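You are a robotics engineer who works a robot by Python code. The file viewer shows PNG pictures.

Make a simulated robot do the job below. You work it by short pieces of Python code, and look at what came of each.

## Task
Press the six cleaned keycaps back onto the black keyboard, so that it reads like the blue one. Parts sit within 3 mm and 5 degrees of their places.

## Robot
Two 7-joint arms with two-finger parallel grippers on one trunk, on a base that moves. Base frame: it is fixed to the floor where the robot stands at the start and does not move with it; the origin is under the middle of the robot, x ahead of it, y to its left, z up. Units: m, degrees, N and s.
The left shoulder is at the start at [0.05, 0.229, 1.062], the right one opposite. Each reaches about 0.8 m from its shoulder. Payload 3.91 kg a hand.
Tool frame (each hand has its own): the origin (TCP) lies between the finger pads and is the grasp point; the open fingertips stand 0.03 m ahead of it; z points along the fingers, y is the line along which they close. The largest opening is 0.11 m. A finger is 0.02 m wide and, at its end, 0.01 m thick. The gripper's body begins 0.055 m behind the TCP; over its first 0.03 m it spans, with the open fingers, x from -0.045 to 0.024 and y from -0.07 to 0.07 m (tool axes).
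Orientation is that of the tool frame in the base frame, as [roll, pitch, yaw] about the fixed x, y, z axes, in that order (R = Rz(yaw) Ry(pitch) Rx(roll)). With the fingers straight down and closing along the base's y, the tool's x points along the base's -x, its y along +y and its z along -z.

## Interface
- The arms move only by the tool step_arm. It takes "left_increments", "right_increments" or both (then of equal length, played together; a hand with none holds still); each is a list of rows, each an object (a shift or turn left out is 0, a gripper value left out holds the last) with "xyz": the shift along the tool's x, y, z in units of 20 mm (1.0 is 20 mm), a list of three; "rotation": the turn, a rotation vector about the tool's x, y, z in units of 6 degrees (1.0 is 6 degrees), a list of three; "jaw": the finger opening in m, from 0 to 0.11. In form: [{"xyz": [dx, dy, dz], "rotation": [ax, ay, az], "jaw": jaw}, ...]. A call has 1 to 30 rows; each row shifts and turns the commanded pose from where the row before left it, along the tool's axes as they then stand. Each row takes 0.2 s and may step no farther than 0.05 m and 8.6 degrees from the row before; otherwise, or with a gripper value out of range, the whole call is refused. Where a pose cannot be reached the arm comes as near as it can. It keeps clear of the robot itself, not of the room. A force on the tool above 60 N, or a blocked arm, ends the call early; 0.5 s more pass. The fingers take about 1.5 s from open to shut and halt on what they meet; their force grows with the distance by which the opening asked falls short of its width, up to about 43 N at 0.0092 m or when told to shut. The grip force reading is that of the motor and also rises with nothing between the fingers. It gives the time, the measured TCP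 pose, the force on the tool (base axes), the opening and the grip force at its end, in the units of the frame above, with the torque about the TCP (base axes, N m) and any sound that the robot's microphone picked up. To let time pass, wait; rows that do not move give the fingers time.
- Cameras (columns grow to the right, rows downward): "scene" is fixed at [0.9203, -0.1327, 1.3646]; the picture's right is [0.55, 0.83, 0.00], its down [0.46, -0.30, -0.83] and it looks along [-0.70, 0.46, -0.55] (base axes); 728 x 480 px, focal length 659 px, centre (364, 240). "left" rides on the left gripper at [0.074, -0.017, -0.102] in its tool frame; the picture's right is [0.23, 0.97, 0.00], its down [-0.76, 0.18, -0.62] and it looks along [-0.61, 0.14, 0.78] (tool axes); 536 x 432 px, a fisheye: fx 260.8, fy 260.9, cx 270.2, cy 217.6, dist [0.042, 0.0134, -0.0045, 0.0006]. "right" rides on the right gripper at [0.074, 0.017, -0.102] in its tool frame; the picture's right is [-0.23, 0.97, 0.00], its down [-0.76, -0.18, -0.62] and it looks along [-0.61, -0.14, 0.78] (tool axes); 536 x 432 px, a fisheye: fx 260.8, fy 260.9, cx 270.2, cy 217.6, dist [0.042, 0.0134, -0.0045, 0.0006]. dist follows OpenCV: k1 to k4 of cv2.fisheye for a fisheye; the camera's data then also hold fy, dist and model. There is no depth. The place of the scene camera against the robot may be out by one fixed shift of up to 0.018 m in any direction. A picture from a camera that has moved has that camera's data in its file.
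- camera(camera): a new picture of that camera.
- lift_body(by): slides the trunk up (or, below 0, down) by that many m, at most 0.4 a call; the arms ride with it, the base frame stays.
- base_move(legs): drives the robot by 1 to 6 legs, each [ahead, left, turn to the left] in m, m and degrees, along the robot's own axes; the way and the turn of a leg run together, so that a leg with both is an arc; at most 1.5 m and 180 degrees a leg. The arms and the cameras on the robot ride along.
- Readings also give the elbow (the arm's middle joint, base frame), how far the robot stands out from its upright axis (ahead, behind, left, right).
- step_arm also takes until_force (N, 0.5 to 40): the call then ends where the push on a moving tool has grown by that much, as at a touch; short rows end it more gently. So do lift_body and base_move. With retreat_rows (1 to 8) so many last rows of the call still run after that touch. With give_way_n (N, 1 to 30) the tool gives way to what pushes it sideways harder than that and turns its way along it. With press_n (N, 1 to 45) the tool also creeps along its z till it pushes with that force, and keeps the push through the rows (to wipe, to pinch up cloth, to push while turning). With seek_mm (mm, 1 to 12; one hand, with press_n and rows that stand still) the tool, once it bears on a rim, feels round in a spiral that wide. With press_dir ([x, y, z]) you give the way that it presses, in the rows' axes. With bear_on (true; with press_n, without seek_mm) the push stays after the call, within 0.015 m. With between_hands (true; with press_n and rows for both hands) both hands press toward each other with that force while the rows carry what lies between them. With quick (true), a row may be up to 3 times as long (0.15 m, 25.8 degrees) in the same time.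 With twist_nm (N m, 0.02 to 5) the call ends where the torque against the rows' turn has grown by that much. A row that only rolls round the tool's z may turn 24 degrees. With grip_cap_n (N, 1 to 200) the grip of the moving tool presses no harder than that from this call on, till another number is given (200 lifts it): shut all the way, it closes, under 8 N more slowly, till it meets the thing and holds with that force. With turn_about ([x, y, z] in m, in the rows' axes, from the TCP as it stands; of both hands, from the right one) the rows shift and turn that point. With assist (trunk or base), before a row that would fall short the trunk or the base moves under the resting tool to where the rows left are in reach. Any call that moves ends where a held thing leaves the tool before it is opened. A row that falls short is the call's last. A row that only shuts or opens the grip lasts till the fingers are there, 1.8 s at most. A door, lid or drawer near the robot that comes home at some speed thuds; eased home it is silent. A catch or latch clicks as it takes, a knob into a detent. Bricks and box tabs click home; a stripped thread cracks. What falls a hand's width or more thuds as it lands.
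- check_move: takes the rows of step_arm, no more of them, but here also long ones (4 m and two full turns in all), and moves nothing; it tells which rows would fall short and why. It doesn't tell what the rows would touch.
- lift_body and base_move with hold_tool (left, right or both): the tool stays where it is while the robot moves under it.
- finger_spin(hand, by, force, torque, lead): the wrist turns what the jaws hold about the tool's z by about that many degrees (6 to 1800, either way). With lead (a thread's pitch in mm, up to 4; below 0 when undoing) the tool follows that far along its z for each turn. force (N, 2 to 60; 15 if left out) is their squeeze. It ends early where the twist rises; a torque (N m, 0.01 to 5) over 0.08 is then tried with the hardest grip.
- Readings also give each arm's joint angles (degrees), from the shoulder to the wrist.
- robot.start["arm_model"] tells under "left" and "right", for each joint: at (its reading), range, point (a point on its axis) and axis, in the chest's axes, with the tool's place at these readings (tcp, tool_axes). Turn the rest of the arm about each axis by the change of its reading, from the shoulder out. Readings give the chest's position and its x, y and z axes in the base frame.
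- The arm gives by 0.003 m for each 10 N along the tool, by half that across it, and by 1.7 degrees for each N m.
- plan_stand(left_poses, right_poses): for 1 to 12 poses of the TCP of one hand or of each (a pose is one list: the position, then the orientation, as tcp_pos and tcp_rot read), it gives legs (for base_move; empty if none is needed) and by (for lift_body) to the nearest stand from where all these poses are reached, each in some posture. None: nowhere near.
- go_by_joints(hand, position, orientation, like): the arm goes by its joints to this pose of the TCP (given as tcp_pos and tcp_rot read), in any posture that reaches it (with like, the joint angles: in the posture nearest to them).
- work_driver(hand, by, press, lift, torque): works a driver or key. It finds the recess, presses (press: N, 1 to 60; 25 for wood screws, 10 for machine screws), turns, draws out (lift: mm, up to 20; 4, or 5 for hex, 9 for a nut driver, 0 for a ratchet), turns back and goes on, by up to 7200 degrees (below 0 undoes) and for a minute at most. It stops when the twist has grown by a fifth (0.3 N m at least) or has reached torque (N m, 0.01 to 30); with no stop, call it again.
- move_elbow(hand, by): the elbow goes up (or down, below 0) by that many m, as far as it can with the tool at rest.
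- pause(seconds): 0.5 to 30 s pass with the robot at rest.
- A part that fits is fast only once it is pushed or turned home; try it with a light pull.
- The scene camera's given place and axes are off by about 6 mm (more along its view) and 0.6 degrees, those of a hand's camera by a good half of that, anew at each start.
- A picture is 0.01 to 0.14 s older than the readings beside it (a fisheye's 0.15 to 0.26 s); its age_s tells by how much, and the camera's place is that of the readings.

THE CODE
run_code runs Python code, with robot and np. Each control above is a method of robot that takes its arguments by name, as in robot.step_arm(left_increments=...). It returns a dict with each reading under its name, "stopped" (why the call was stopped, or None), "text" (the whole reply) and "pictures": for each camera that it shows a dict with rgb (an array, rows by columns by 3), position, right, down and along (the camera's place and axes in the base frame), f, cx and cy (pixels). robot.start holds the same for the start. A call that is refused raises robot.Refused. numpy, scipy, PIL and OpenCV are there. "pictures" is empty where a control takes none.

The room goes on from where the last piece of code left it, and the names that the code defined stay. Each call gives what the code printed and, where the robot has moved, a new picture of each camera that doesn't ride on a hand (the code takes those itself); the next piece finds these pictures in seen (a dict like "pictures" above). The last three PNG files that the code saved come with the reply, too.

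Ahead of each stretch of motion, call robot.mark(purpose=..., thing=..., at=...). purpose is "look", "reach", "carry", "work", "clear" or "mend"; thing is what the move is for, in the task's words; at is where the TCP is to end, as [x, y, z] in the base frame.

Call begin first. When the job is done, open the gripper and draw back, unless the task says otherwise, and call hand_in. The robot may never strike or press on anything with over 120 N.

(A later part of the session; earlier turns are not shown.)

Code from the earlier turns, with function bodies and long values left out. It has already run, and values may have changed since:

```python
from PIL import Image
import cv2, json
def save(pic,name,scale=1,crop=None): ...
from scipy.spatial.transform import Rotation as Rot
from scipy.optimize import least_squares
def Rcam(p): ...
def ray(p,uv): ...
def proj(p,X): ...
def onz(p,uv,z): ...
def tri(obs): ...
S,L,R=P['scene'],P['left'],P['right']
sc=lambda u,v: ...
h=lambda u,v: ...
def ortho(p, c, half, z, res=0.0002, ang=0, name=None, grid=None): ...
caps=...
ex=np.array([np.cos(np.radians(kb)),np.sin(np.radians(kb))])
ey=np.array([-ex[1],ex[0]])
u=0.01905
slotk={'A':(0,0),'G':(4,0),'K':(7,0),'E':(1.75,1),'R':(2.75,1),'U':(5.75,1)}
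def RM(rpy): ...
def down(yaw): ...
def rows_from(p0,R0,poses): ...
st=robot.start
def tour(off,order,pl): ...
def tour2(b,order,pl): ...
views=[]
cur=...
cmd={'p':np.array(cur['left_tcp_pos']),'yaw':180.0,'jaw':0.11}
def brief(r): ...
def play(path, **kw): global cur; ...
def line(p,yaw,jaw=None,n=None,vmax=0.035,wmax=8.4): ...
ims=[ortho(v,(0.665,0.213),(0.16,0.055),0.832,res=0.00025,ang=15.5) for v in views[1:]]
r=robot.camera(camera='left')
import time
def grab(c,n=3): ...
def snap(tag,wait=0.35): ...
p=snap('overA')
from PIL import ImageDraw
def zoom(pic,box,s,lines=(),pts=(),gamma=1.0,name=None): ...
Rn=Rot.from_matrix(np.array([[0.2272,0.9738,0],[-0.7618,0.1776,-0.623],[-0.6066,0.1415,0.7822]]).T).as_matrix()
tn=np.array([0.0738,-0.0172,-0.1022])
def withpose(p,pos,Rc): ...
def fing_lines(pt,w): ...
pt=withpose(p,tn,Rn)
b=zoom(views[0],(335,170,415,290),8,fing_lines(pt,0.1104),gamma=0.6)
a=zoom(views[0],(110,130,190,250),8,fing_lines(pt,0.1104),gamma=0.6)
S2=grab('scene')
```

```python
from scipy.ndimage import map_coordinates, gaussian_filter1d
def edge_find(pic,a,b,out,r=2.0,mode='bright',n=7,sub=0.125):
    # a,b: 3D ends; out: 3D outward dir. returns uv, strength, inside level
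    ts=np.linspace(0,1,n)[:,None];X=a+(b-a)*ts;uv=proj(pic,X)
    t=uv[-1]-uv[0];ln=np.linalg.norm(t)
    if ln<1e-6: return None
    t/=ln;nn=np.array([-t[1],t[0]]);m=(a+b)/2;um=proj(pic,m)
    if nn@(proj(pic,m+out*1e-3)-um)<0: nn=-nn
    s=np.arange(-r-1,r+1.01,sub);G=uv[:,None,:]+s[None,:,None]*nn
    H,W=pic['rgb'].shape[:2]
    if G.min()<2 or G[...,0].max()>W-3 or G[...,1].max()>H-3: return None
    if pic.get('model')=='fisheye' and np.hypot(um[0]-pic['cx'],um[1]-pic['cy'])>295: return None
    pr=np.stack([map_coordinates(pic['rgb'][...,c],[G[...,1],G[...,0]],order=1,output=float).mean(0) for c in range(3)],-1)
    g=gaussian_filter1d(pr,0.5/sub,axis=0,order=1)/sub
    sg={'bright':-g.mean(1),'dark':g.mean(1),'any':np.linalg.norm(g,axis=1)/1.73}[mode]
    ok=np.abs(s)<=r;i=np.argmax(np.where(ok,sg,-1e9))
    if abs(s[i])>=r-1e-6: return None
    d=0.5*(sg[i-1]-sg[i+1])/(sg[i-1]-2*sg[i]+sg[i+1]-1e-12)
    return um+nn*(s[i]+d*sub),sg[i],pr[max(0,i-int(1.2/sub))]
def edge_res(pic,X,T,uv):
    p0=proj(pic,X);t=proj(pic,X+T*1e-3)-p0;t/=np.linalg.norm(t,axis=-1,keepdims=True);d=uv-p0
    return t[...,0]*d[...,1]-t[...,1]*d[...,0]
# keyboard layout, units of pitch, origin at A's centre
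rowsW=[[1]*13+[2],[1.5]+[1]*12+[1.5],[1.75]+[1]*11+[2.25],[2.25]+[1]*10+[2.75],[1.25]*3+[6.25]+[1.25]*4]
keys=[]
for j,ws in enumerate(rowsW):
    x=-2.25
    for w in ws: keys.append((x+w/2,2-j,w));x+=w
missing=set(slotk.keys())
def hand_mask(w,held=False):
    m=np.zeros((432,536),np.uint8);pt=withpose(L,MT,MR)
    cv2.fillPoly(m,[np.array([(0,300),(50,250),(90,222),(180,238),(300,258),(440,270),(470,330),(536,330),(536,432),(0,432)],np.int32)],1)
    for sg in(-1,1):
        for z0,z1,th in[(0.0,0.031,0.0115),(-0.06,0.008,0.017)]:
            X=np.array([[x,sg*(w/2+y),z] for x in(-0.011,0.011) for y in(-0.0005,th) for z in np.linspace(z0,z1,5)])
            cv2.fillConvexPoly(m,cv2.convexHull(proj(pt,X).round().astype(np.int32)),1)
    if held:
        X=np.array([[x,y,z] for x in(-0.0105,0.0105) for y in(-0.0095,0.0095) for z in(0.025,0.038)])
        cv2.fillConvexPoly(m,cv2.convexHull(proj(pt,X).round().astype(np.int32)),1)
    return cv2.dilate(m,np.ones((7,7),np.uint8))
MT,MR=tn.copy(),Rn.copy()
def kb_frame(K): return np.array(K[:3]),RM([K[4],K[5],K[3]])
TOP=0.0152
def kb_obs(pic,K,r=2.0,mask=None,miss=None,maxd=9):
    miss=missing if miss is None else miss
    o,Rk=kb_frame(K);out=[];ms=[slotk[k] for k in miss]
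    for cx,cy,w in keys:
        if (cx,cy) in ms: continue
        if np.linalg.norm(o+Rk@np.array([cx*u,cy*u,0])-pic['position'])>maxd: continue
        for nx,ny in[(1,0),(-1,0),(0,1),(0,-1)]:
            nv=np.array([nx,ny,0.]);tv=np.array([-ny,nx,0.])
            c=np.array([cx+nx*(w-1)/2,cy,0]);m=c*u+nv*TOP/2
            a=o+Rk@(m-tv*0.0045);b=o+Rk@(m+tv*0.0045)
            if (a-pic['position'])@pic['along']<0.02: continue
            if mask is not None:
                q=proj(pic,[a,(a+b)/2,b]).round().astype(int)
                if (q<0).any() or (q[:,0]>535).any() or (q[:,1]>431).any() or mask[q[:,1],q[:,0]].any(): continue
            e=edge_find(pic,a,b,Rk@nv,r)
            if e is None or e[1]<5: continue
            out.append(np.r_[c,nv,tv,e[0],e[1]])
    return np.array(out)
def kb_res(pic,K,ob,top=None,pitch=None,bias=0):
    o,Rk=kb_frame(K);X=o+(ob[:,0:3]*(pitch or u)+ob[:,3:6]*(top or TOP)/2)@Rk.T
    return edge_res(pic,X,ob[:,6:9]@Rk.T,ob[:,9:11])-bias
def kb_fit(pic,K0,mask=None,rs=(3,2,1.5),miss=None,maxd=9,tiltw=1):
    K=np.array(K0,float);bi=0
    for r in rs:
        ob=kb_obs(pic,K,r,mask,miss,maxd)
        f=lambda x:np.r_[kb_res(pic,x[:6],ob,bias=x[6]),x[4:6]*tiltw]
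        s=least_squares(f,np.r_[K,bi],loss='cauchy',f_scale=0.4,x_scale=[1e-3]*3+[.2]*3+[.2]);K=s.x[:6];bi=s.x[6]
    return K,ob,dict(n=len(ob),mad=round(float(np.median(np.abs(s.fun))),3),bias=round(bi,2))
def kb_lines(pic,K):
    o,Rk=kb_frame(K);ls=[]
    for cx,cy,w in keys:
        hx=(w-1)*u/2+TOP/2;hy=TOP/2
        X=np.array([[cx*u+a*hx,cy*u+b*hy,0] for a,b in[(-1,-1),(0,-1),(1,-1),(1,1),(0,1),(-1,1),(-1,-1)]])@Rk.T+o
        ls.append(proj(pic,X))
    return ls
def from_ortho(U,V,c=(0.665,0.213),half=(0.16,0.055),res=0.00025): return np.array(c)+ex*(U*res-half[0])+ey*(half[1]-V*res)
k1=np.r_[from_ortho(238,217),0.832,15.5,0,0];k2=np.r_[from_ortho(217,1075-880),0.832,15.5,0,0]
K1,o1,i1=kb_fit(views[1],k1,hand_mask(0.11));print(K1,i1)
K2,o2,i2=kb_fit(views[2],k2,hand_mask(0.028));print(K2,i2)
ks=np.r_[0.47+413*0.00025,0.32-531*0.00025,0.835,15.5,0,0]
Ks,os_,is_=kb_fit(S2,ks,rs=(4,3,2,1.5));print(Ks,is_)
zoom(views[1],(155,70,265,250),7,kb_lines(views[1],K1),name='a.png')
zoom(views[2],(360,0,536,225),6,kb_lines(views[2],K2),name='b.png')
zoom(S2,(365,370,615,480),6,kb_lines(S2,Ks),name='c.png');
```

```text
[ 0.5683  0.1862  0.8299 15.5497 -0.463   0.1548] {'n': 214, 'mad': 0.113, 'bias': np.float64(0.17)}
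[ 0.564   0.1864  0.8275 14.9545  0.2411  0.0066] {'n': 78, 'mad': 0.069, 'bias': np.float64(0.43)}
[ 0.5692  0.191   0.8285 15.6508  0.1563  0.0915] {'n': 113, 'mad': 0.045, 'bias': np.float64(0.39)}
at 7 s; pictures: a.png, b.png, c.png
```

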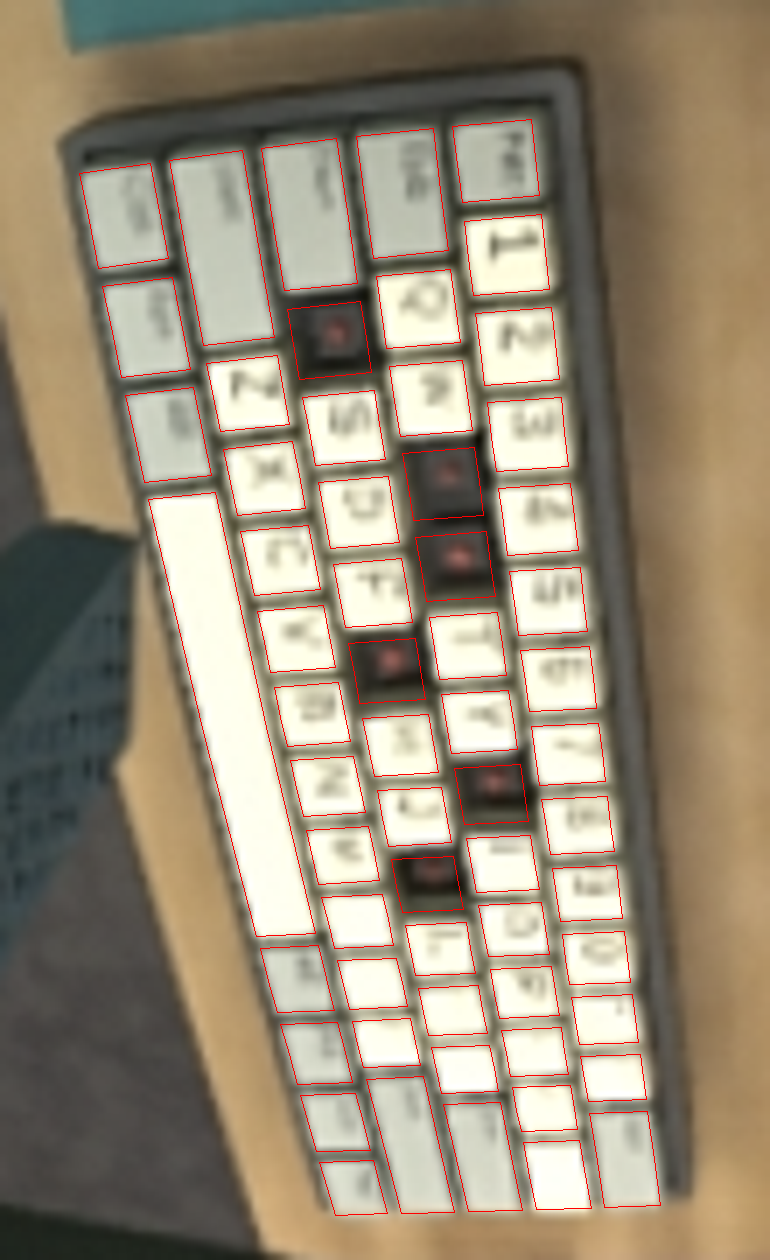

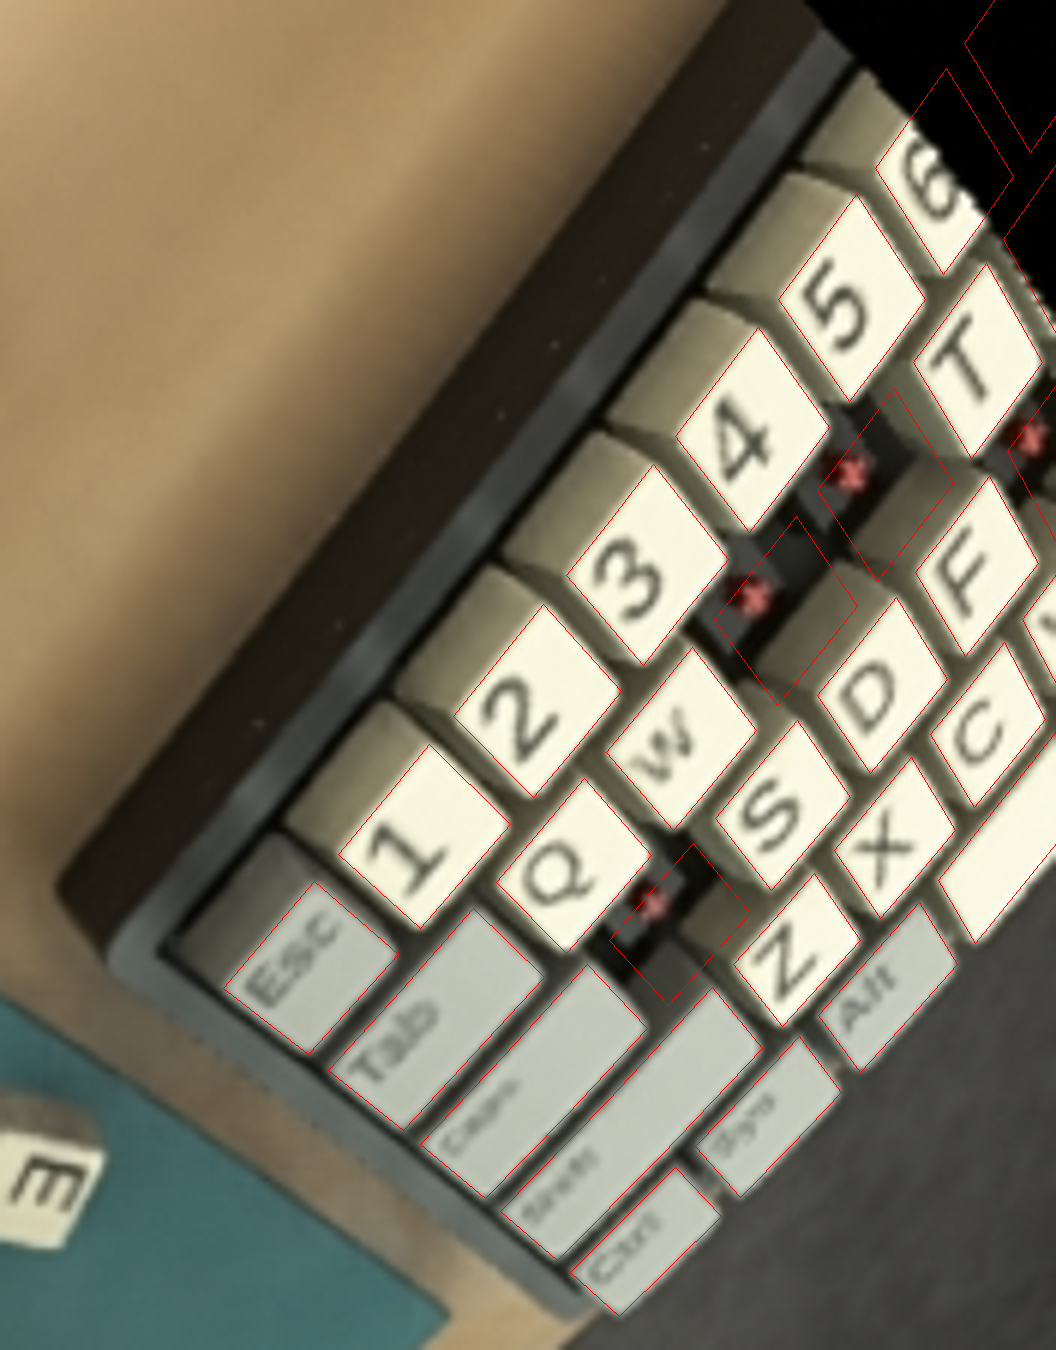

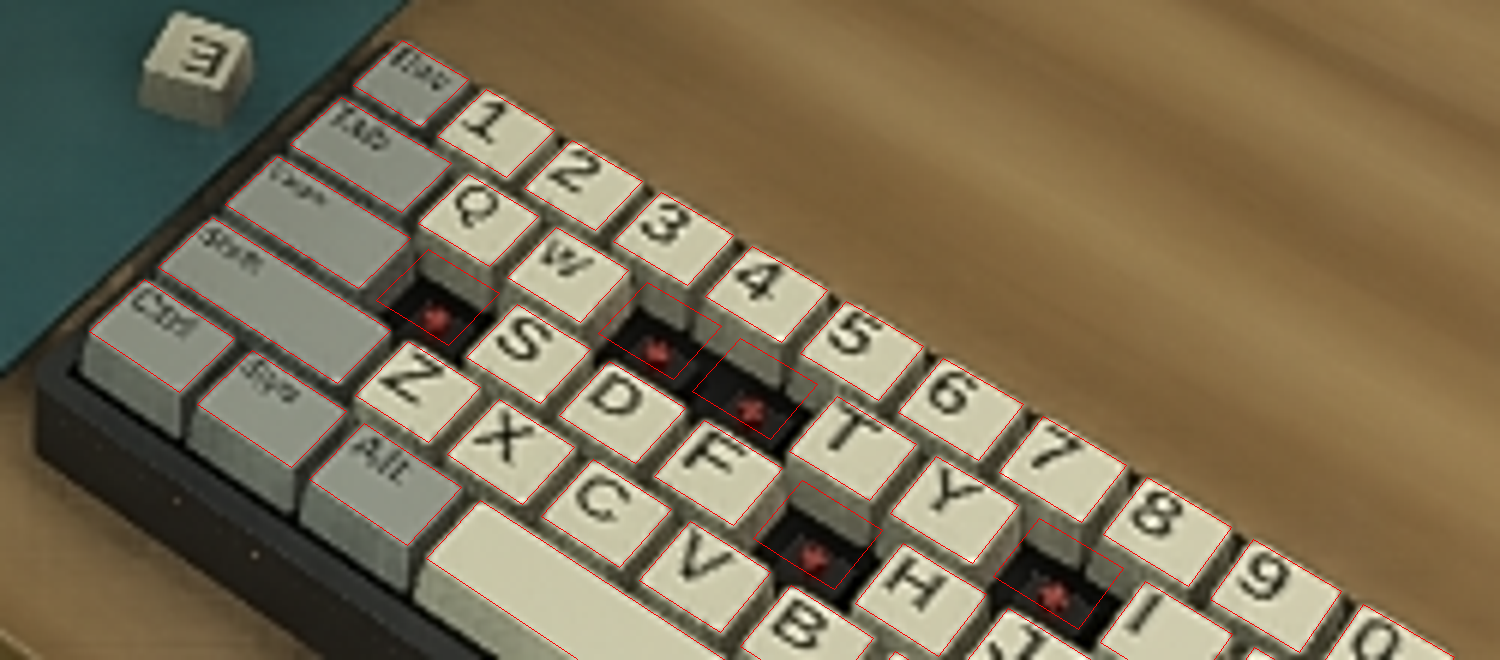

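```python
def tool_meas(v):
    s=v['state'];Ra=RM(s['left_tcp_rot']);pa=np.array(s['left_tcp_pos'])
    Rb=Rot.from_matrix(Rcam(v)).as_matrix()@Rn.T;pb=v['position']-Rb@tn
    return (pa+pb)/2,Rot.from_matrix([Ra,Rb]).mean().as_matrix()
rv=lambda x:Rot.from_rotvec(np.radians(x)).as_matrix()
def hand_pic(v,d=np.zeros(6),mt=None,mr=None):
    mt=MT if mt is None else mt;mr=MR if mr is None else mr
    if 'tm' not in v: v['tm']=tool_meas(v)
    p0,R0=v['tm'];Rt=rv(d[3:])@R0;pt_=p0+d[:3]
    return withpose(v,pt_+Rt@mt,Rt@mr)
CH,CB=0.010,0.018
def cap_obs(pic,c,z,r=2,mask=None,base=True):
    Rk=RM([0,0,c[2]]);o=np.array([c[0],c[1],z]);out=[]
    for nx,ny in[(1,0),(-1,0),(0,1),(0,-1)]:
        nv=np.array([nx,ny,0.]);tv=np.array([-ny,nx,0.])
        vd=Rk.T@(pic['position']-o);vis=(vd@nv-TOP/2)/vd[2]*CH+(CB-TOP)/2   # apparent side width
        pxs=np.linalg.norm(proj(pic,o+Rk@nv*1e-3)-proj(pic,o))*1e3
        for lv in(0,1):
            if lv==1 and (vis*pxs<2.5 or not base): continue
            if lv==0 and 0.3<vis*pxs<2.5: continue
            m=nv*(CB if lv else TOP)/2-np.array([0,0,CH*lv])
            a=o+Rk@(m-tv*0.006);b=o+Rk@(m+tv*0.006)
            for t0,t1 in[(-0.006,0),(0,0.006)]:
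                a=o+Rk@(m+tv*t0);b=o+Rk@(m+tv*t1)
                if mask is not None:
                    q=proj(pic,[a,b]).round().astype(int)
                    if (q<0).any() or (q[:,0]>535).any() or (q[:,1]>431).any() or mask[q[:,1],q[:,0]].any(): continue
                e=edge_find(pic,a,b,Rk@nv,r,n=6)
                if e is None or e[1]<4: continue
                out.append(np.r_[lv,(t0+t1)/2,0,nv,tv,e[0],e[1]])
    return np.array(out).reshape(-1,12)
def cap_res(pic,c,z,ob,top=None,cb=None,ch=None,bias=0):
    top=top or TOP;cb=cb or CB;ch=ch or CH
    Rk=RM([0,0,c[2]]);lv=ob[:,:1]
    X=ob[:,3:6]*(top+lv*(cb-top))/2+ob[:,6:9]*ob[:,1:2]-lv*np.array([0,0,ch])
    return edge_res(pic,X@Rk.T+[c[0],c[1],z],ob[:,6:9]@Rk.T,ob[:,9:11])-bias
def cap_lines(pic,c,z):
    Rk=RM([0,0,c[2]]);q=np.array([(-1,-1,0),(1,-1,0),(1,1,0),(-1,1,0),(-1,-1,0)])
    return [proj(pic,(q*w/2)@Rk.T+[c[0],c[1],zz]) for w,zz in[(TOP,z),(CB,z-CH)]]
# finger edges
def fing_obs(v,w,mt,mr,r=3):
    pt=withpose(v,mt,mr);out=[]
    for sg in(-1,1):
        y=sg*w/2;E=[]
        if w>0.06 or sg>0:
            E+=[([x,y,.03],[x+.005,y,.03],[0,0,1]) for x in(-.008,-.0025,.003)]
            E+=[([-.01,y,z],[-.01,y,z+.008],[0,-sg,0]) for z in(.019,.01,0,-.01)]
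        else: E+=[([.01,y,z],[.01,y,z+.008],[0,-sg,0]) for z in(.019,)]
        E+=[([.01,y+sg*.0012,.03],[.01,y+sg*.004,.03],[1,0,0])]
        for a,b,o in E:
            a,b=np.array(a),np.array(b);e=edge_find(pt,a,b,np.array(o,float),r,'any')
            if e is not None and e[1]>3:
                T=(b-a)/np.linalg.norm(b-a);m=(a+b)/2
                if edge_res(pt,m,T,proj(pt,m+np.array(o)*1e-3))<0: T=-T
                out.append(np.r_[m,T,e[0],sg])
    return np.array(out)
mt0=tn+np.array([0.0002,0.002,0])
FO=[fing_obs(views[0],0.1104,mt0,Rn),fing_obs(views[2],0.0285,mt0,Rn)]
def f(x):
    pt=withpose(L,tn+x[:3],rv(x[3:6])@Rn)
    return np.r_[np.concatenate([edge_res(pt,o[:,:3]+o[:,8:9]*[0,x[6+i]/2,0],o[:,3:6],o[:,6:8]) for i,o in enumerate(FO)])/0.3,x[:3]/0.003,x[3:6]/0.35,x[6:]/0.001]
s=least_squares(f,np.zeros(8),loss='cauchy',x_scale=[1e-3]*3+[.2]*3+[1e-3]*2);print(s.x,(s.fun*0.3).round(2))
MT=tn+s.x[:3];MR=rv(s.x[3:6])@Rn
for v,k,w in[(views[1],K1,0.11),(views[2],K2,0.028)]:
    hp=hand_pic(v);ob=kb_obs(v,k,1.5,hand_mask(w))
    s_=least_squares(lambda x:kb_res(hp,x[:6],ob,bias=x[6]),np.r_[k,0],loss='cauchy',f_scale=.4,x_scale=[1e-3]*3+[.2]*4);print(s_.x)
```

```text
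[ 0.002   0.0003 -0.003  -0.4163  0.1116 -0.1676  0.0027  0.0014] [ 0.05 -0.05  0.05 -0.09 -0.05 -0.06 -0.03 -0.22  0.05  0.04  0.22 -0.18 -0.07  0.07  0.02 -0.2   0.8   0.41 -0.23  0.34  0.02 -0.36  0.08 -0.02
 -0.11 -0.17  0.2   0.03 -0.3  -0.36  0.1  -0.14  0.8   0.42]
[ 0.5649  0.1895  0.832  15.7196 -0.1994  0.2105  0.164 ]
[ 0.567   0.1874  0.831  15.1335 -0.1146 -0.1984  0.4297]
at 7 s; pictures: none, as the robot has not moved
```

```python
names=list(caps)
def fixed_pic(p,d): return withpose(p,p['position']+d[:3],rv(d[3:])@Rot.from_matrix(Rcam(p)).as_matrix())
def cap_fit(pic,c0,z,mask=None,rs=(4,3,2,1.5),bias=0.3):
    c=np.array(c0,float);ob=None
    for r in rs:
        ob=cap_obs(pic,c,z,r,mask)
        if len(ob)<4: return c,ob,None
        s=least_squares(lambda x:np.r_[cap_res(pic,x,z,ob,bias=bias),(x-c)/[0.01,0.01,20]],c,loss='cauchy',f_scale=0.5,x_scale=[1e-3,1e-3,1]);c=s.x
    return c,ob,round(float(np.sqrt(np.mean(s.fun[:-3]**2))),2)
fo=lambda U,V:(0.37+U*0.00025,0.29-V*0.00025)
init={0:{'R':(128,153),'A':(318,73),'G':(213,356),'U':(319,227),'K':(277,560),'E':(447,380)},
      1:{'R':(134,150),'A':(321,68),'G':(217,348),'U':(326,225),'K':(282,553),'E':(452,373)},
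      2:{'A':(314,52),'E':(438,354)}}
CO={}
for i,d in init.items():
    for k,q in d.items():
        c,ob,e=cap_fit(views[i],[*fo(*q),caps[k][2]],0.8135,hand_mask(views[i]['state']['left_grip_width']),rs=(2,1.5,1.5));CO[i,k]=ob;print(i,k,c,len(ob),e)
sini={'R':(281,216),'A':(517,115),'G':(386,469),'U':(523,314),'K':(466,728),'E':(681,502)}
for k,q in sini.items():
    c,ob,e=cap_fit(S,[0.35+q[0]*.0002,0.30-q[1]*.0002,caps[k][2]],0.813,rs=(2,1.5,1.5));CO['s',k]=ob;print('s',k,c,len(ob),e)
K0,o0,i0=kb_fit(views[0],[0.5695,0.186,0.83,15.5,0,0],hand_mask(0.11),rs=(2.5,2,1.5),tiltw=5);print(K0,i0)
KO={0:o0,1:o1,2:o2,'s':os_}
def unpack(x,nv):
    it=iter(np.split(x,np.cumsum([6,6,4,18,4,2,2,6*nv])))
    return [next(it) for _ in range(9)]
def bundle(x0=None,extra=None):
    nv=len(views)
    def f(x):
        m,sd,K,C,G,ob_,fb,D,B=unpack(x,nv);C=C.reshape(6,3);D=D.reshape(nv,6);K=np.r_[K,0,0]
        mt=tn+m[:3];mr=rv(m[3:])@Rn
        pics={i:hand_pic(views[i],D[i],mt,mr) for i in range(nv)};pics['s']=fixed_pic(S,sd)
        bi=lambda i:B[-1] if i=='s' else B[i]
        r=[kb_res(pics[i],K,o,top=G[1],bias=bi(i)) for i,o in KO.items()]
        r+=[cap_res(pics[i],C[names.index(k)],G[0],o,G[1],G[2],G[3],bi(i)) for (i,k),o in CO.items() if len(o)]
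        pt=withpose(L,mt,mr)
        r+=[edge_res(pt,o[:,:3]+o[:,8:9]*[0,ob_[i]/2,0],o[:,3:6],o[:,6:8])-fb[0] for i,o in enumerate(FO)]
        if extra: r.append(extra(pics,D,ob_,fb))
        r=np.concatenate(r)/0.25;r=np.sign(r)*np.sqrt(4*np.log1p(r*r/4))
        return np.r_[r,m[:3]/0.003,m[3:]/0.35,sd[:3]/0.01,sd[3:]/0.6,ob_/0.0007,fb/0.3,(D[:,:3]/0.0005).ravel(),(D[:,3:]/0.1).ravel(),(B-0.25)/0.3]
    sc_=np.r_[[1e-3]*3,[.2]*3,[1e-3]*3,[.2]*3,[1e-3]*3,.2,[1e-3,1e-3,1]*6,[1e-3]*6,[.2]*2,([1e-3]*3+[.2]*3)*nv,[.2]*(nv+1)]
    if x0 is None: x0=np.r_[MT-tn,np.zeros(3),np.zeros(6),0.566,0.188,0.831,15.4,np.array([caps[k] for k in names]).ravel(),0.812,TOP,CB,CH,np.zeros(4),np.zeros(6*nv),np.full(nv+1,.3)]
    s=least_squares(f,x0,x_scale=sc_);sd=np.sqrt(np.diag(np.linalg.pinv((s.jac*sc_).T@(s.jac*sc_))))*sc_
    for n_,a,b in zip(['mount','scene','K','caps','z,top,cb,ch','open','fb','D','B'],unpack(s.x,nv),unpack(sd,nv)):
        print(n_,a if n_ not in('caps','D') else a.reshape(-1,3 if n_=='caps' else 6),'+-',b[:6])
    print('cost',s.cost,len(s.fun))
    return s.x
X=bundle()
m,sd,K,C,G,ob_,fb,D,B=unpack(X,3)
def tool_lines(pic,p,Rt,w):
    ls=[]
    for sg in(-1,1):
        y=sg*w/2;y2=y+sg*0.01
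        for pl_ in([[.01,y,.03],[-.01,y,.03],[-.01,y2,.03],[.01,y2,.03],[.01,y,.03],[.01,y,0]],[[-.01,y,.03],[-.01,y,0]],[[-.01,y2,.03],[-.01,y2,0.01]]):
            ls.append(proj(pic,np.array(pl_)@Rt.T+p))
    return ls
D=D.reshape(-1,6);Sp=fixed_pic(S2,sd)
zoom(Sp,(395,280,475,370),10,tool_lines(Sp,views[2]['tm'][0]+D[2,:3],rv(D[2,3:])@views[2]['tm'][1],0.0278+ob_[1])+cap_lines(Sp,C[3:6],G[0]),gamma=0.6,name='c.png');
Sp=fixed_pic(S,sd)
zoom(Sp,(470,50,590,130),9,tool_lines(Sp,views[0]['tm'][0]+D[0,:3],rv(D[0,3:])@views[0]['tm'][1],0.1104+ob_[0]),gamma=0.6,name='b.png');
```

```text
0 R [ 0.4023  0.2512 93.769 ] 7 0.09
0 A [  0.4494   0.272  -60.1858] 6 0.02
0 G [   0.4231    0.2012 -138.332 ] 6 0.05
0 U [  0.4503   0.2327 -15.568 ] 8 0.08
0 K [ 0.4392  0.1492 43.2854] 6 0.04
0 E [   0.4817    0.195  -148.4868] 4 0.07
1 R [ 0.4035  0.2525 92.    ] 0 None
1 A [  0.4502   0.273  -58.    ] 0 None
1 G [   0.4243    0.203  -137.    ] 2 None
1 U [  0.4515   0.2337 -15.    ] 0 None
1 K [ 0.4405  0.1513 43.5416] 4 0.02
1 E [   0.483     0.1967 -143.    ] 2 None
2 A [  0.4484   0.2768 -59.5221] 10 0.35
2 E [   0.4792    0.2016 -147.4922] 10 0.44
s R [ 0.4057  0.2567 94.229 ] 12 0.24
s A [  0.453    0.2769 -58.9925] 12 0.2
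s G [   0.4268    0.2061 -137.7197] 12 0.25
s U [  0.4541   0.2378 -14.2728] 12 0.23
s K [ 0.443   0.1542 42.7804] 12 0.25
s E [   0.4857    0.2    -145.929 ] 11 0.24
[ 0.5666  0.1844  0.8317 15.7366 -0.0026  0.0003] {'n': 39, 'mad': 0.11, 'bias': np.float64(0.02)}
mount [ 0.0013  0.0003 -0.0014 -0.413  -0.0423 -0.2369] +- [0.0003 0.0003 0.0005 0.0718 0.0762 0.0866]
scene [-0.0052 -0.0018  0.0038 -0.1736 -0.242  -0.09  ] +- [0.001  0.0013 0.0011 0.0809 0.0717 0.1051]
K [ 0.5668  0.1882  0.8299 15.6043] +- [0.0004 0.0005 0.0007 0.1047]
caps [[   0.4018    0.2552   94.876 ]
 [   0.4492    0.2759  -59.2861]
 [   0.4226    0.2048 -137.9945]
 [   0.45      0.2364  -14.7977]
 [   0.4387    0.1527   42.9665]
 [   0.4814    0.1988 -146.9759]] +- [0.0004 0.0004 1.8576 0.0004 0.0004 0.9315]
z,top,cb,ch [0.8113 0.016  0.0181 0.0096] +- [0.0007 0.0002 0.0004 0.0003]
open [0.0008 0.0004] +- [0.0004 0.0002]
fb [-0.4964  0.    ] +- [0.1637 0.3   ]
D [[-0.0004  0.0005 -0.      0.0661  0.0005 -0.1216]
 [ 0.0003 -0.0009 -0.0004 -0.0622  0.0159 -0.2224]
 [ 0.      0.0004  0.0004  0.0442  0.0683  0.3683]] +- [0.0004 0.0004 0.0005 0.0768 0.0798 0.0671]
B [-0.039  -0.0686 -0.0519  0.0338] +- [0.05   0.0492 0.0962 0.0662]
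cost 133.72963389488092 644
at 7 s; pictures: c.png, b.png
```

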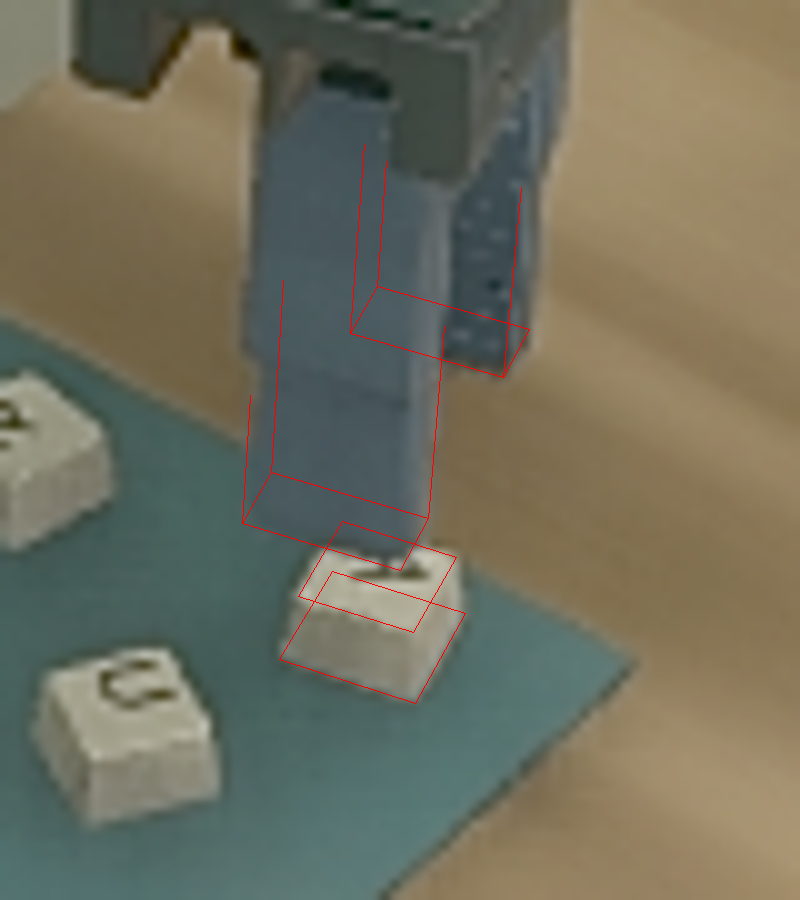

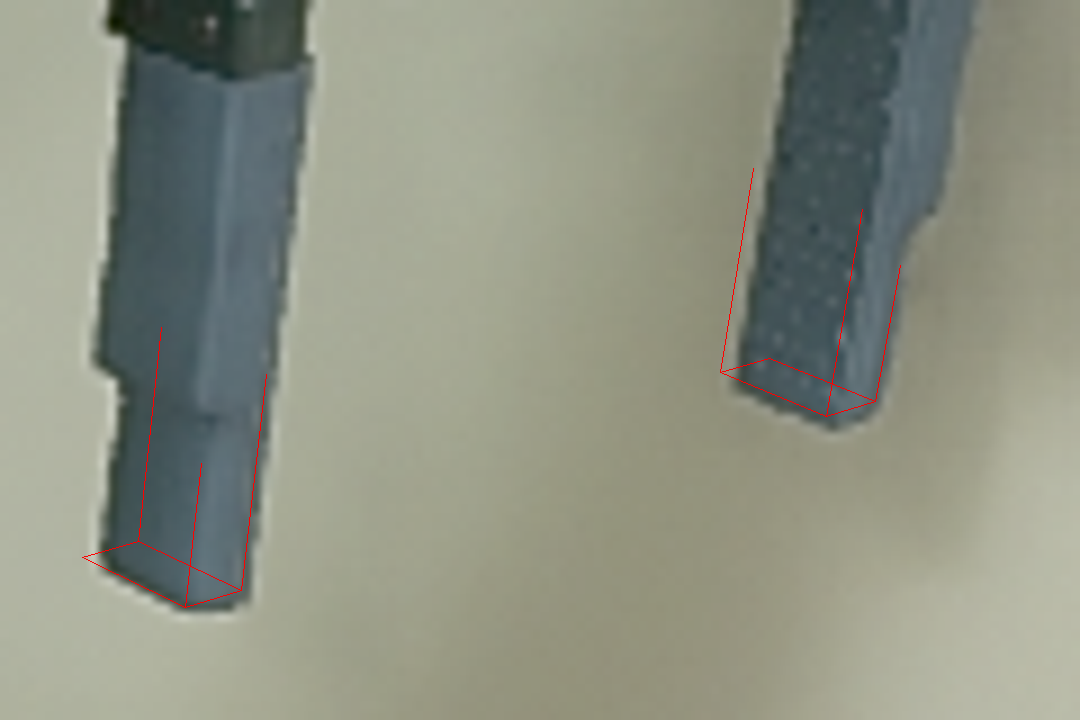

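```python
def adopt(X):
    global MT,MR,SD,KB,CAP,ZC,TOP,CB,CH,DD,Sp
    m,SD,K,C,G,ob_,fb,D,B=unpack(X,len(views))
    MT=tn+m[:3];MR=rv(m[3:])@Rn;KB=np.r_[K,0,0];CAP=dict(zip(names,C.reshape(6,3)));ZC,TOP,CB,CH=G;DD=D.reshape(-1,6);Sp=fixed_pic(S,SD)
adopt(X)
for i in [0,1,2,'s']:
    pic=Sp if i=='s' else hand_pic(views[i],DD[i]);mk=None if i=='s' else hand_mask(views[i]['state']['left_grip_width'])
    for k in names: CO[i,k]=cap_obs(pic,CAP[k],ZC,1.5,mk)
    KO[i]=kb_obs(pic,KB,1.5,mk)
X=bundle(X);adopt(X)
def slot3(k,K=None,dz=0):
    o,Rk=kb_frame(KB if K is None else K);return o+Rk@np.array([slotk[k][0]*u,slotk[k][1]*u,dz])
t=[]
for pic in [Sp,hand_pic(views[2],DD[2])]:
    row=[]
    for k in 'AERG':
        c=proj(pic,slot3(k,dz=-0.005)).round().astype(int)
        row.append(zoom(pic,(c[0]-11,c[1]-11,c[0]+11,c[1]+11),15,pts=[proj(pic,slot3(k,dz=-d)) for d in(0,.002,.004,.006,.008,.010)],gamma=0.6))
    t.append(np.hstack(row))
Image.fromarray(np.vstack(t)).save('a.png')
pic=hand_pic(views[1],DD[1])
Image.fromarray(np.hstack([ortho(pic,CAP[k],0.013,ZC,res=0.000125,ang=CAP[k][2]) for k in names])).save('b.png')
pic=hand_pic(views[2],DD[2]);zoom(pic,(230,120,330,200),10,cap_lines(pic,CAP['A'],ZC),gamma=.7,name='c.png')
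print(views[2]['tm'][0]+DD[2,:3],Rot.from_matrix(rv(DD[2,3:])@views[2]['tm'][1]).as_euler('xyz',degrees=True))
```

```text
mount [ 0.0013  0.0004 -0.0013 -0.4063 -0.0435 -0.2263] +- [0.0003 0.0003 0.0005 0.0714 0.074  0.0866]
scene [-0.0051 -0.0019  0.0035 -0.167  -0.227  -0.0959] +- [0.001  0.0012 0.0011 0.0762 0.069  0.1049]
K [ 0.5668  0.1882  0.8298 15.5959] +- [0.0004 0.0005 0.0007 0.1046]
caps [[   0.4018    0.2554   95.0191]
 [   0.4491    0.2758  -59.4799]
 [   0.4226    0.2048 -138.0852]
 [   0.45      0.2364  -14.8418]
 [   0.4386    0.1528   43.2366]
 [   0.4814    0.1988 -147.0749]] +- [0.0004 0.0004 1.5685 0.0004 0.0004 1.0267]
z,top,cb,ch [0.8112 0.016  0.018  0.0097] +- [0.0007 0.0002 0.0003 0.0003]
open [0.0007 0.0004] +- [0.0004 0.0002]
fb [-0.5007 -0.    ] +- [0.1637 0.3   ]
D [[-0.0004  0.0005 -0.      0.0728  0.0026 -0.1321]
 [ 0.0004 -0.0009 -0.0004 -0.0608  0.0313 -0.2382]
 [ 0.      0.0004  0.0004  0.0377  0.086   0.3916]] +- [0.0004 0.0004 0.0005 0.0767 0.0798 0.067 ]
B [-0.0256 -0.0725 -0.0693  0.0239] +- [0.0505 0.0493 0.0949 0.066 ]
cost 139.30182076577466 653
[0.4507 0.2744 0.8678] [-179.8114    0.13     32.0855]
at 7 s; pictures: a.png, b.png, c.png
```

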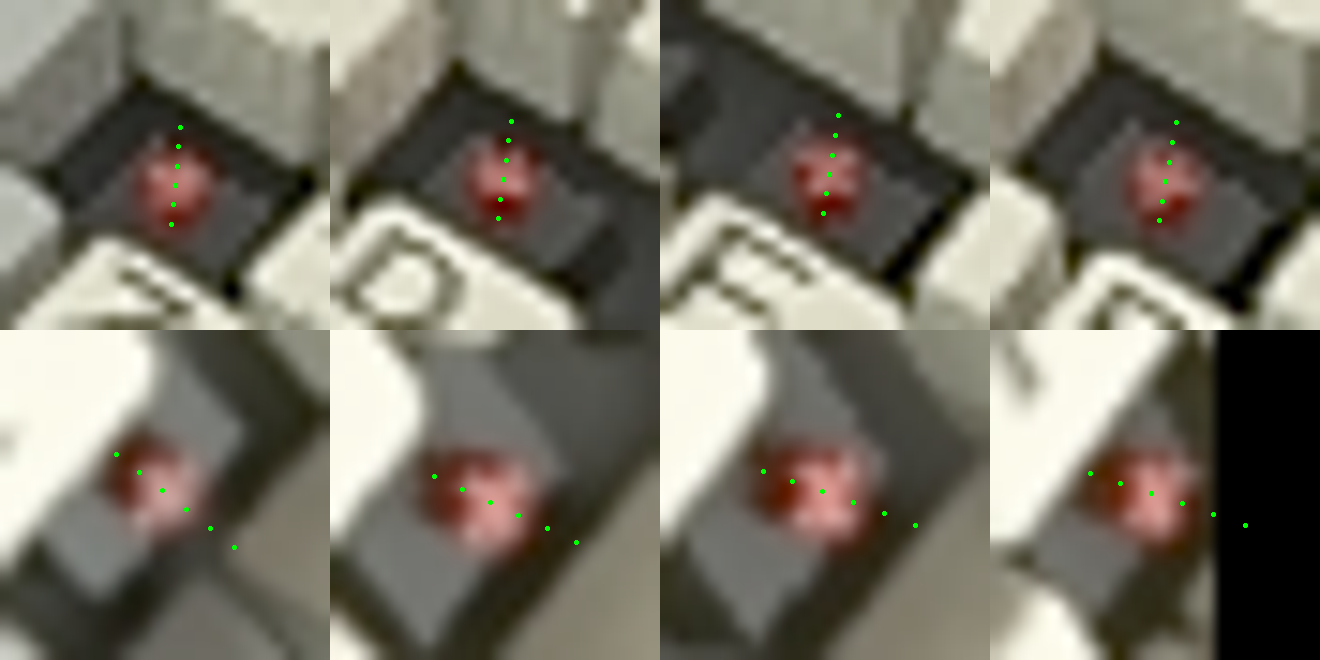

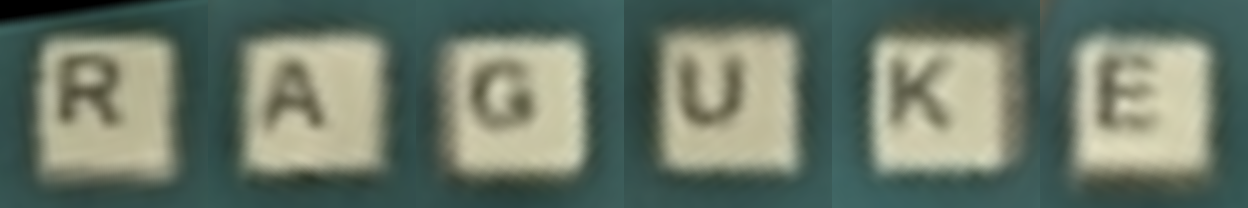

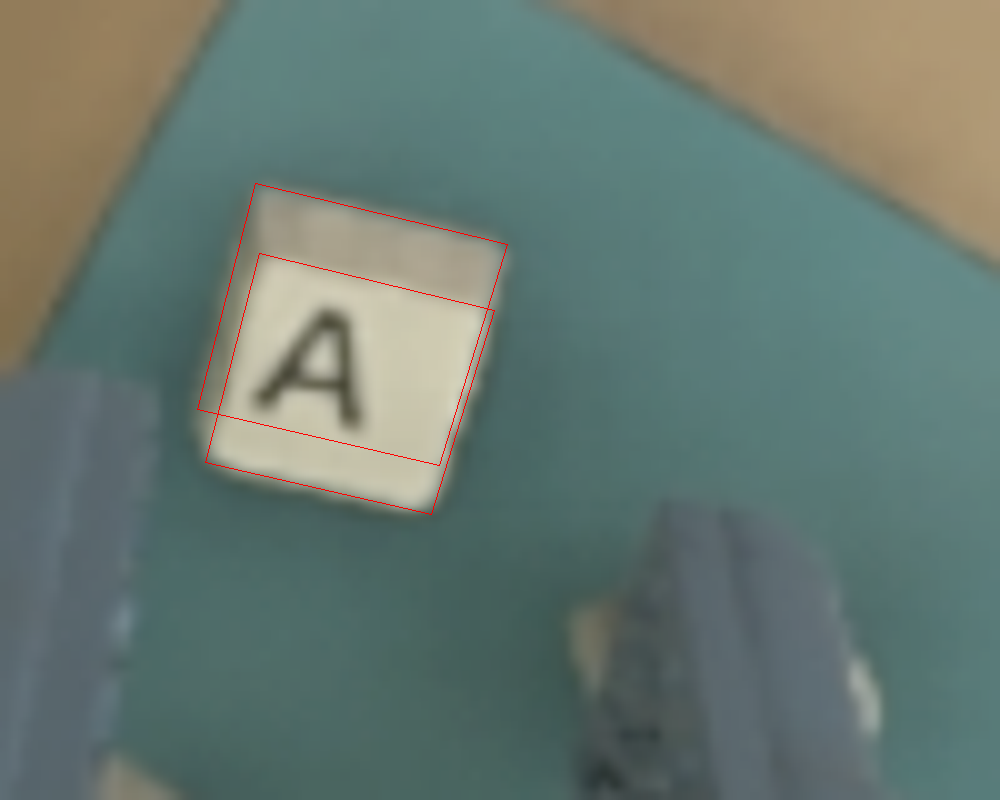

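```python
onmat=set(names)
def locate(v,held=False,rs=(3,2,1.5),use=None):
    d=np.zeros(7);mk=hand_mask(v['state']['left_grip_width'],held);use=onmat if use is None else use
    for r in rs:
        pic=hand_pic(v,d[:6]);ko=kb_obs(pic,KB,r,mk);co={k:cap_obs(pic,CAP[k],ZC,r,mk) for k in use}
        def f(x):
            pic=hand_pic(v,x[:6])
            r_=[kb_res(pic,KB,ko,bias=x[6])] if len(ko) else []
            r_+=[cap_res(pic,CAP[k],ZC,o,bias=x[6]) for k,o in co.items() if len(o)]
            r_=np.concatenate(r_)/0.25;r_=np.sign(r_)*np.sqrt(4*np.log1p(r_*r_/4))
            return np.r_[r_,x[:3]/0.0006,x[3:6]/0.15,x[6]/0.3]
        s=least_squares(f,d,x_scale=[1e-3]*3+[.2]*4);d=s.x
    v['d']=d[:6];v['ko']=ko;v['co']=co;v['p']=v['tm'][0]+d[:3];v['R']=rv(d[3:6])@v['tm'][1]
    e=Rot.from_matrix(v['R']).as_euler('xyz',degrees=True);v['yaw']=e[2];v['tip']=v['p']+v['R'][:,2]*0.03
    print(v['tag'],'tool',v['p'],e.round(2),'tip',v['tip'],'tip-cmd mm',((v['tip']+[0,0,.03]-v['cmd']['p'])*1e3).round(2),'d',(d[:3]*1e3).round(2),d[3:].round(2),'n',len(ko),sum(map(len,co.values())),'mad',round(np.median(np.abs(s.fun[:-7]))*.25,3))
    return hand_pic(v,d[:6])
c=CAP['A']
play(line([c[0],c[1],0.8384],c[2]+90,n=3))
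v=snap('atA');pic=locate(v)
print('cap in tool',v['R'].T@(np.r_[c[:2],ZC]-v['p']))
zoom(pic,(220,130,330,220),10,cap_lines(pic,CAP['A'],ZC)+tool_lines(pic,v['p'],v['R'],0.0282),gamma=.7,name='a.png')
Sq=fixed_pic(grab('scene'),SD);zoom(Sq,(395,300,475,380),10,tool_lines(Sq,v['p'],v['R'],0.0282),gamma=.6,name='b.png');
```

```text
{'stopped': None, 'time_s': 7.8, 'left_tcp_pos': [0.4491, 0.2759, 0.8394], 'left_tcp_rot': [-180.0, 0.2, 30.6], 'left_ft_force': [-0.7, 0.7, 0.1], 'left_torque': [0.0, 0.02, 0.02], 'left_grip_width': 0.0278, 'left_grasp_force': 0.0, 'left_joint angles': [103.4, -12.7, 108.3, 117.1, 84.6, 70.6, -70.7], 'left_elbow': [0.487, -0.0066, 1.1282]}
  extra {"left joints allow a turn about the tool's z of": [100.0, -240.0]}
  cmd {'p': array([0.4491, 0.2758, 0.8384]), 'yaw': np.float64(30.52006324573216), 'jaw': 0.028}
atA tool [0.4487 0.2757 0.8386] [-179.75    0.24   30.29] tip [0.4486 0.2758 0.8086] tip-cmd mm [-0.56 -0.02  0.19] d [-0.84  0.6  -0.65] [ 0.17  0.13 -0.23 -0.1 ] n 51 24 mad 0.092
cap in tool [0.0005 0.0003 0.0274]
at 8 s; pictures: scene, a.png, b.png
```

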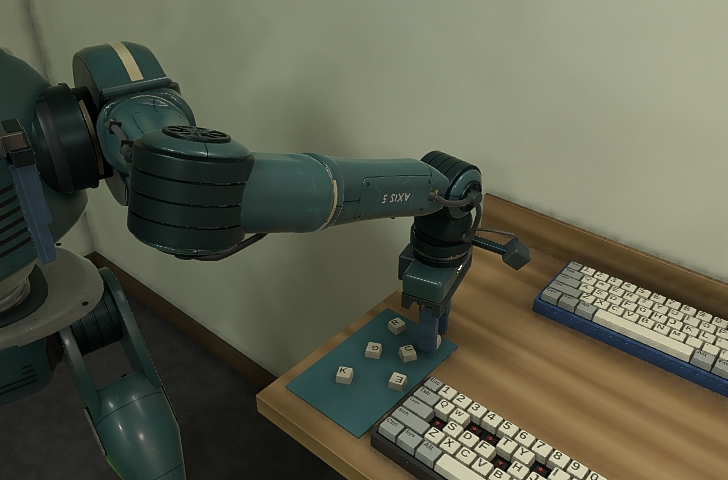

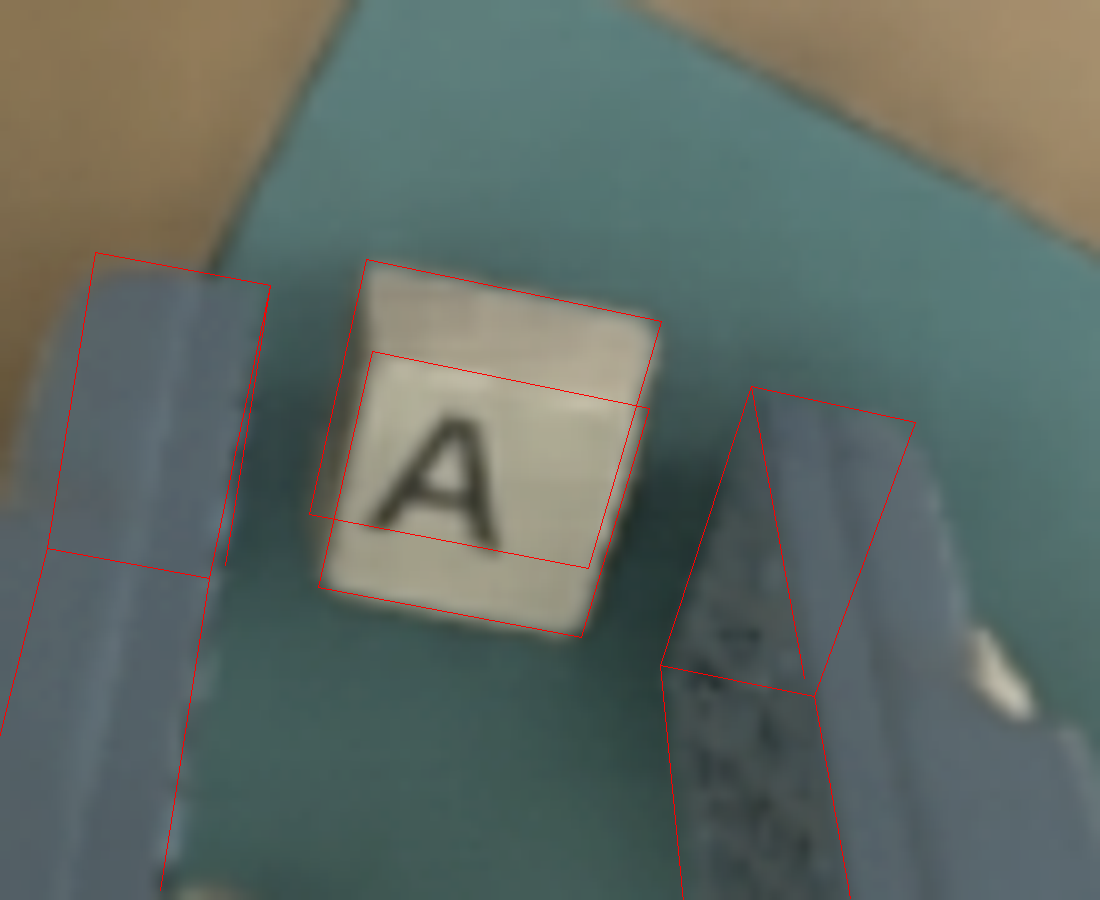

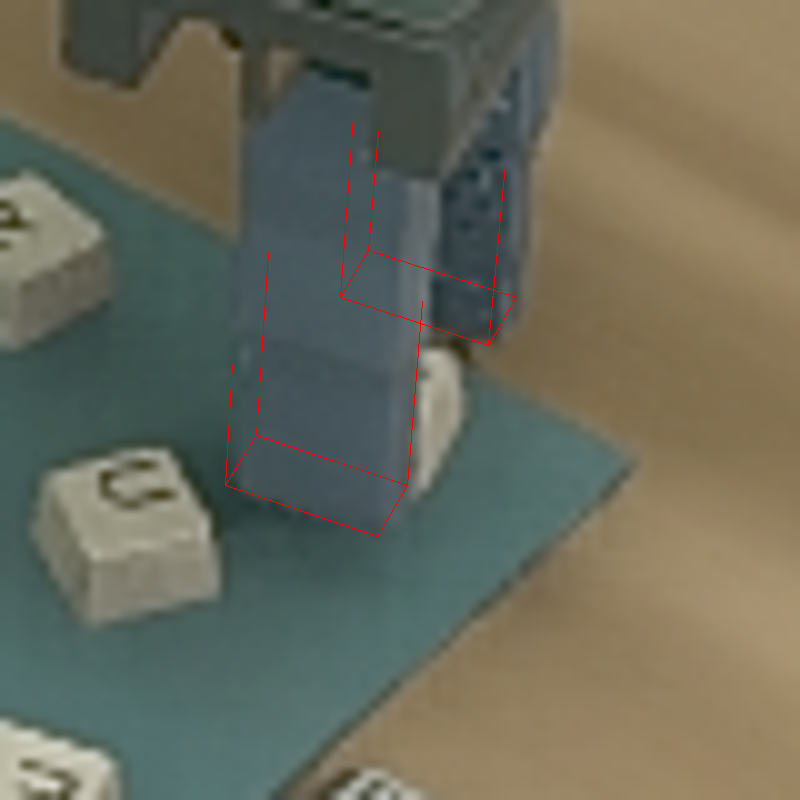

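```python
q=cmd['p']+[0.0003,0.0002,-0.0004]
play([(q,cmd['yaw'],0.0),(q,cmd['yaw'],0.0)],grip_cap_n=10)
print(cur['text'])
onmat.discard('A')
v=snap('gripA');pic=locate(v,True)
zoom(pic,(220,130,330,220),10,cap_lines(pic,CAP['A'],ZC),gamma=.7,name='a.png');
```

```text
{'stopped': None, 'time_s': 9.1, 'left_tcp_pos': [0.4503, 0.275, 0.8384], 'left_tcp_rot': [-180.0, 0.1, 30.6], 'left_ft_force': [0.1, 0.1, 3.1], 'left_torque': [-0.02, 0.0, -0.01], 'left_grip_width': 0.0157, 'left_grasp_force': 8.3, 'left_joint angles': [103.5, -12.7, 108.2, 116.9, 84.5, 70.7, -70.5], 'left_elbow': [0.487, -0.0066, 1.1282]}
  extra {"left joints allow a turn about the tool's z of": [100.0, -240.0]}
  cmd {'p': array([0.4494, 0.276 , 0.838 ]), 'yaw': np.float64(30.52006324573216), 'jaw': 0.0}
time_s: 9.1
left_tcp_pos: [0.4503, 0.275, 0.8384]
left_tcp_rot: [-180.0, 0.1, 30.6]
left_ft_force: [0.1, 0.1, 3.1]
left_torque: [-0.02, 0.0, -0.01]
left_grip_width: 0.0157
left_grasp_force: 8.3
left_joint angles: [103.5, -12.7, 108.2, 116.9, 84.5, 70.7, -70.5]
left_elbow: [0.487, -0.0066, 1.1282]
right_tcp_pos: [0.4887, -0.1737, 1.1393]
right_tcp_rot: [-179.9, 0.0, 179.9]
right_ft_force: [-0.3, -0.2, 0.0]
right_torque: [-0.04, 0.04, -0.02]
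right_grip_width: 0.1099
right_grasp_force: 0.0
right_joint angles: [113.9, 8.4, -67.4, 87.0, -65.2, 115.2, -90.9]
right_elbow: [0.4626, -0.4454, 1.1939]
left joints allow a turn about the tool's z of: [100.0, -240.0]
trunk travel left (down, up): [-0.282, 0.221]
robot x, y, heading: [0.1392, -0.1867, -0.2]
stands out: [0.407, 0.295, 0.539, 0.32]
chest position: [0.1365, -0.185, 1.062]
chest axes: [[1.0, -0.0015, 0.0002], [0.0015, 1.0, 0.0002], [-0.0002, -0.0002, 1.0]]
gripA tool [0.4504 0.2765 0.8388] [-179.73    0.12   30.33] tip [0.4502 0.2765 0.8088] tip-cmd mm [0.81 0.53 0.78] d [-0.52  2.17  0.54] [ 0.19  0.1  -0.22 -0.08] n 54 8 mad 0.087
at 9 s; pictures: scene, a.png
```

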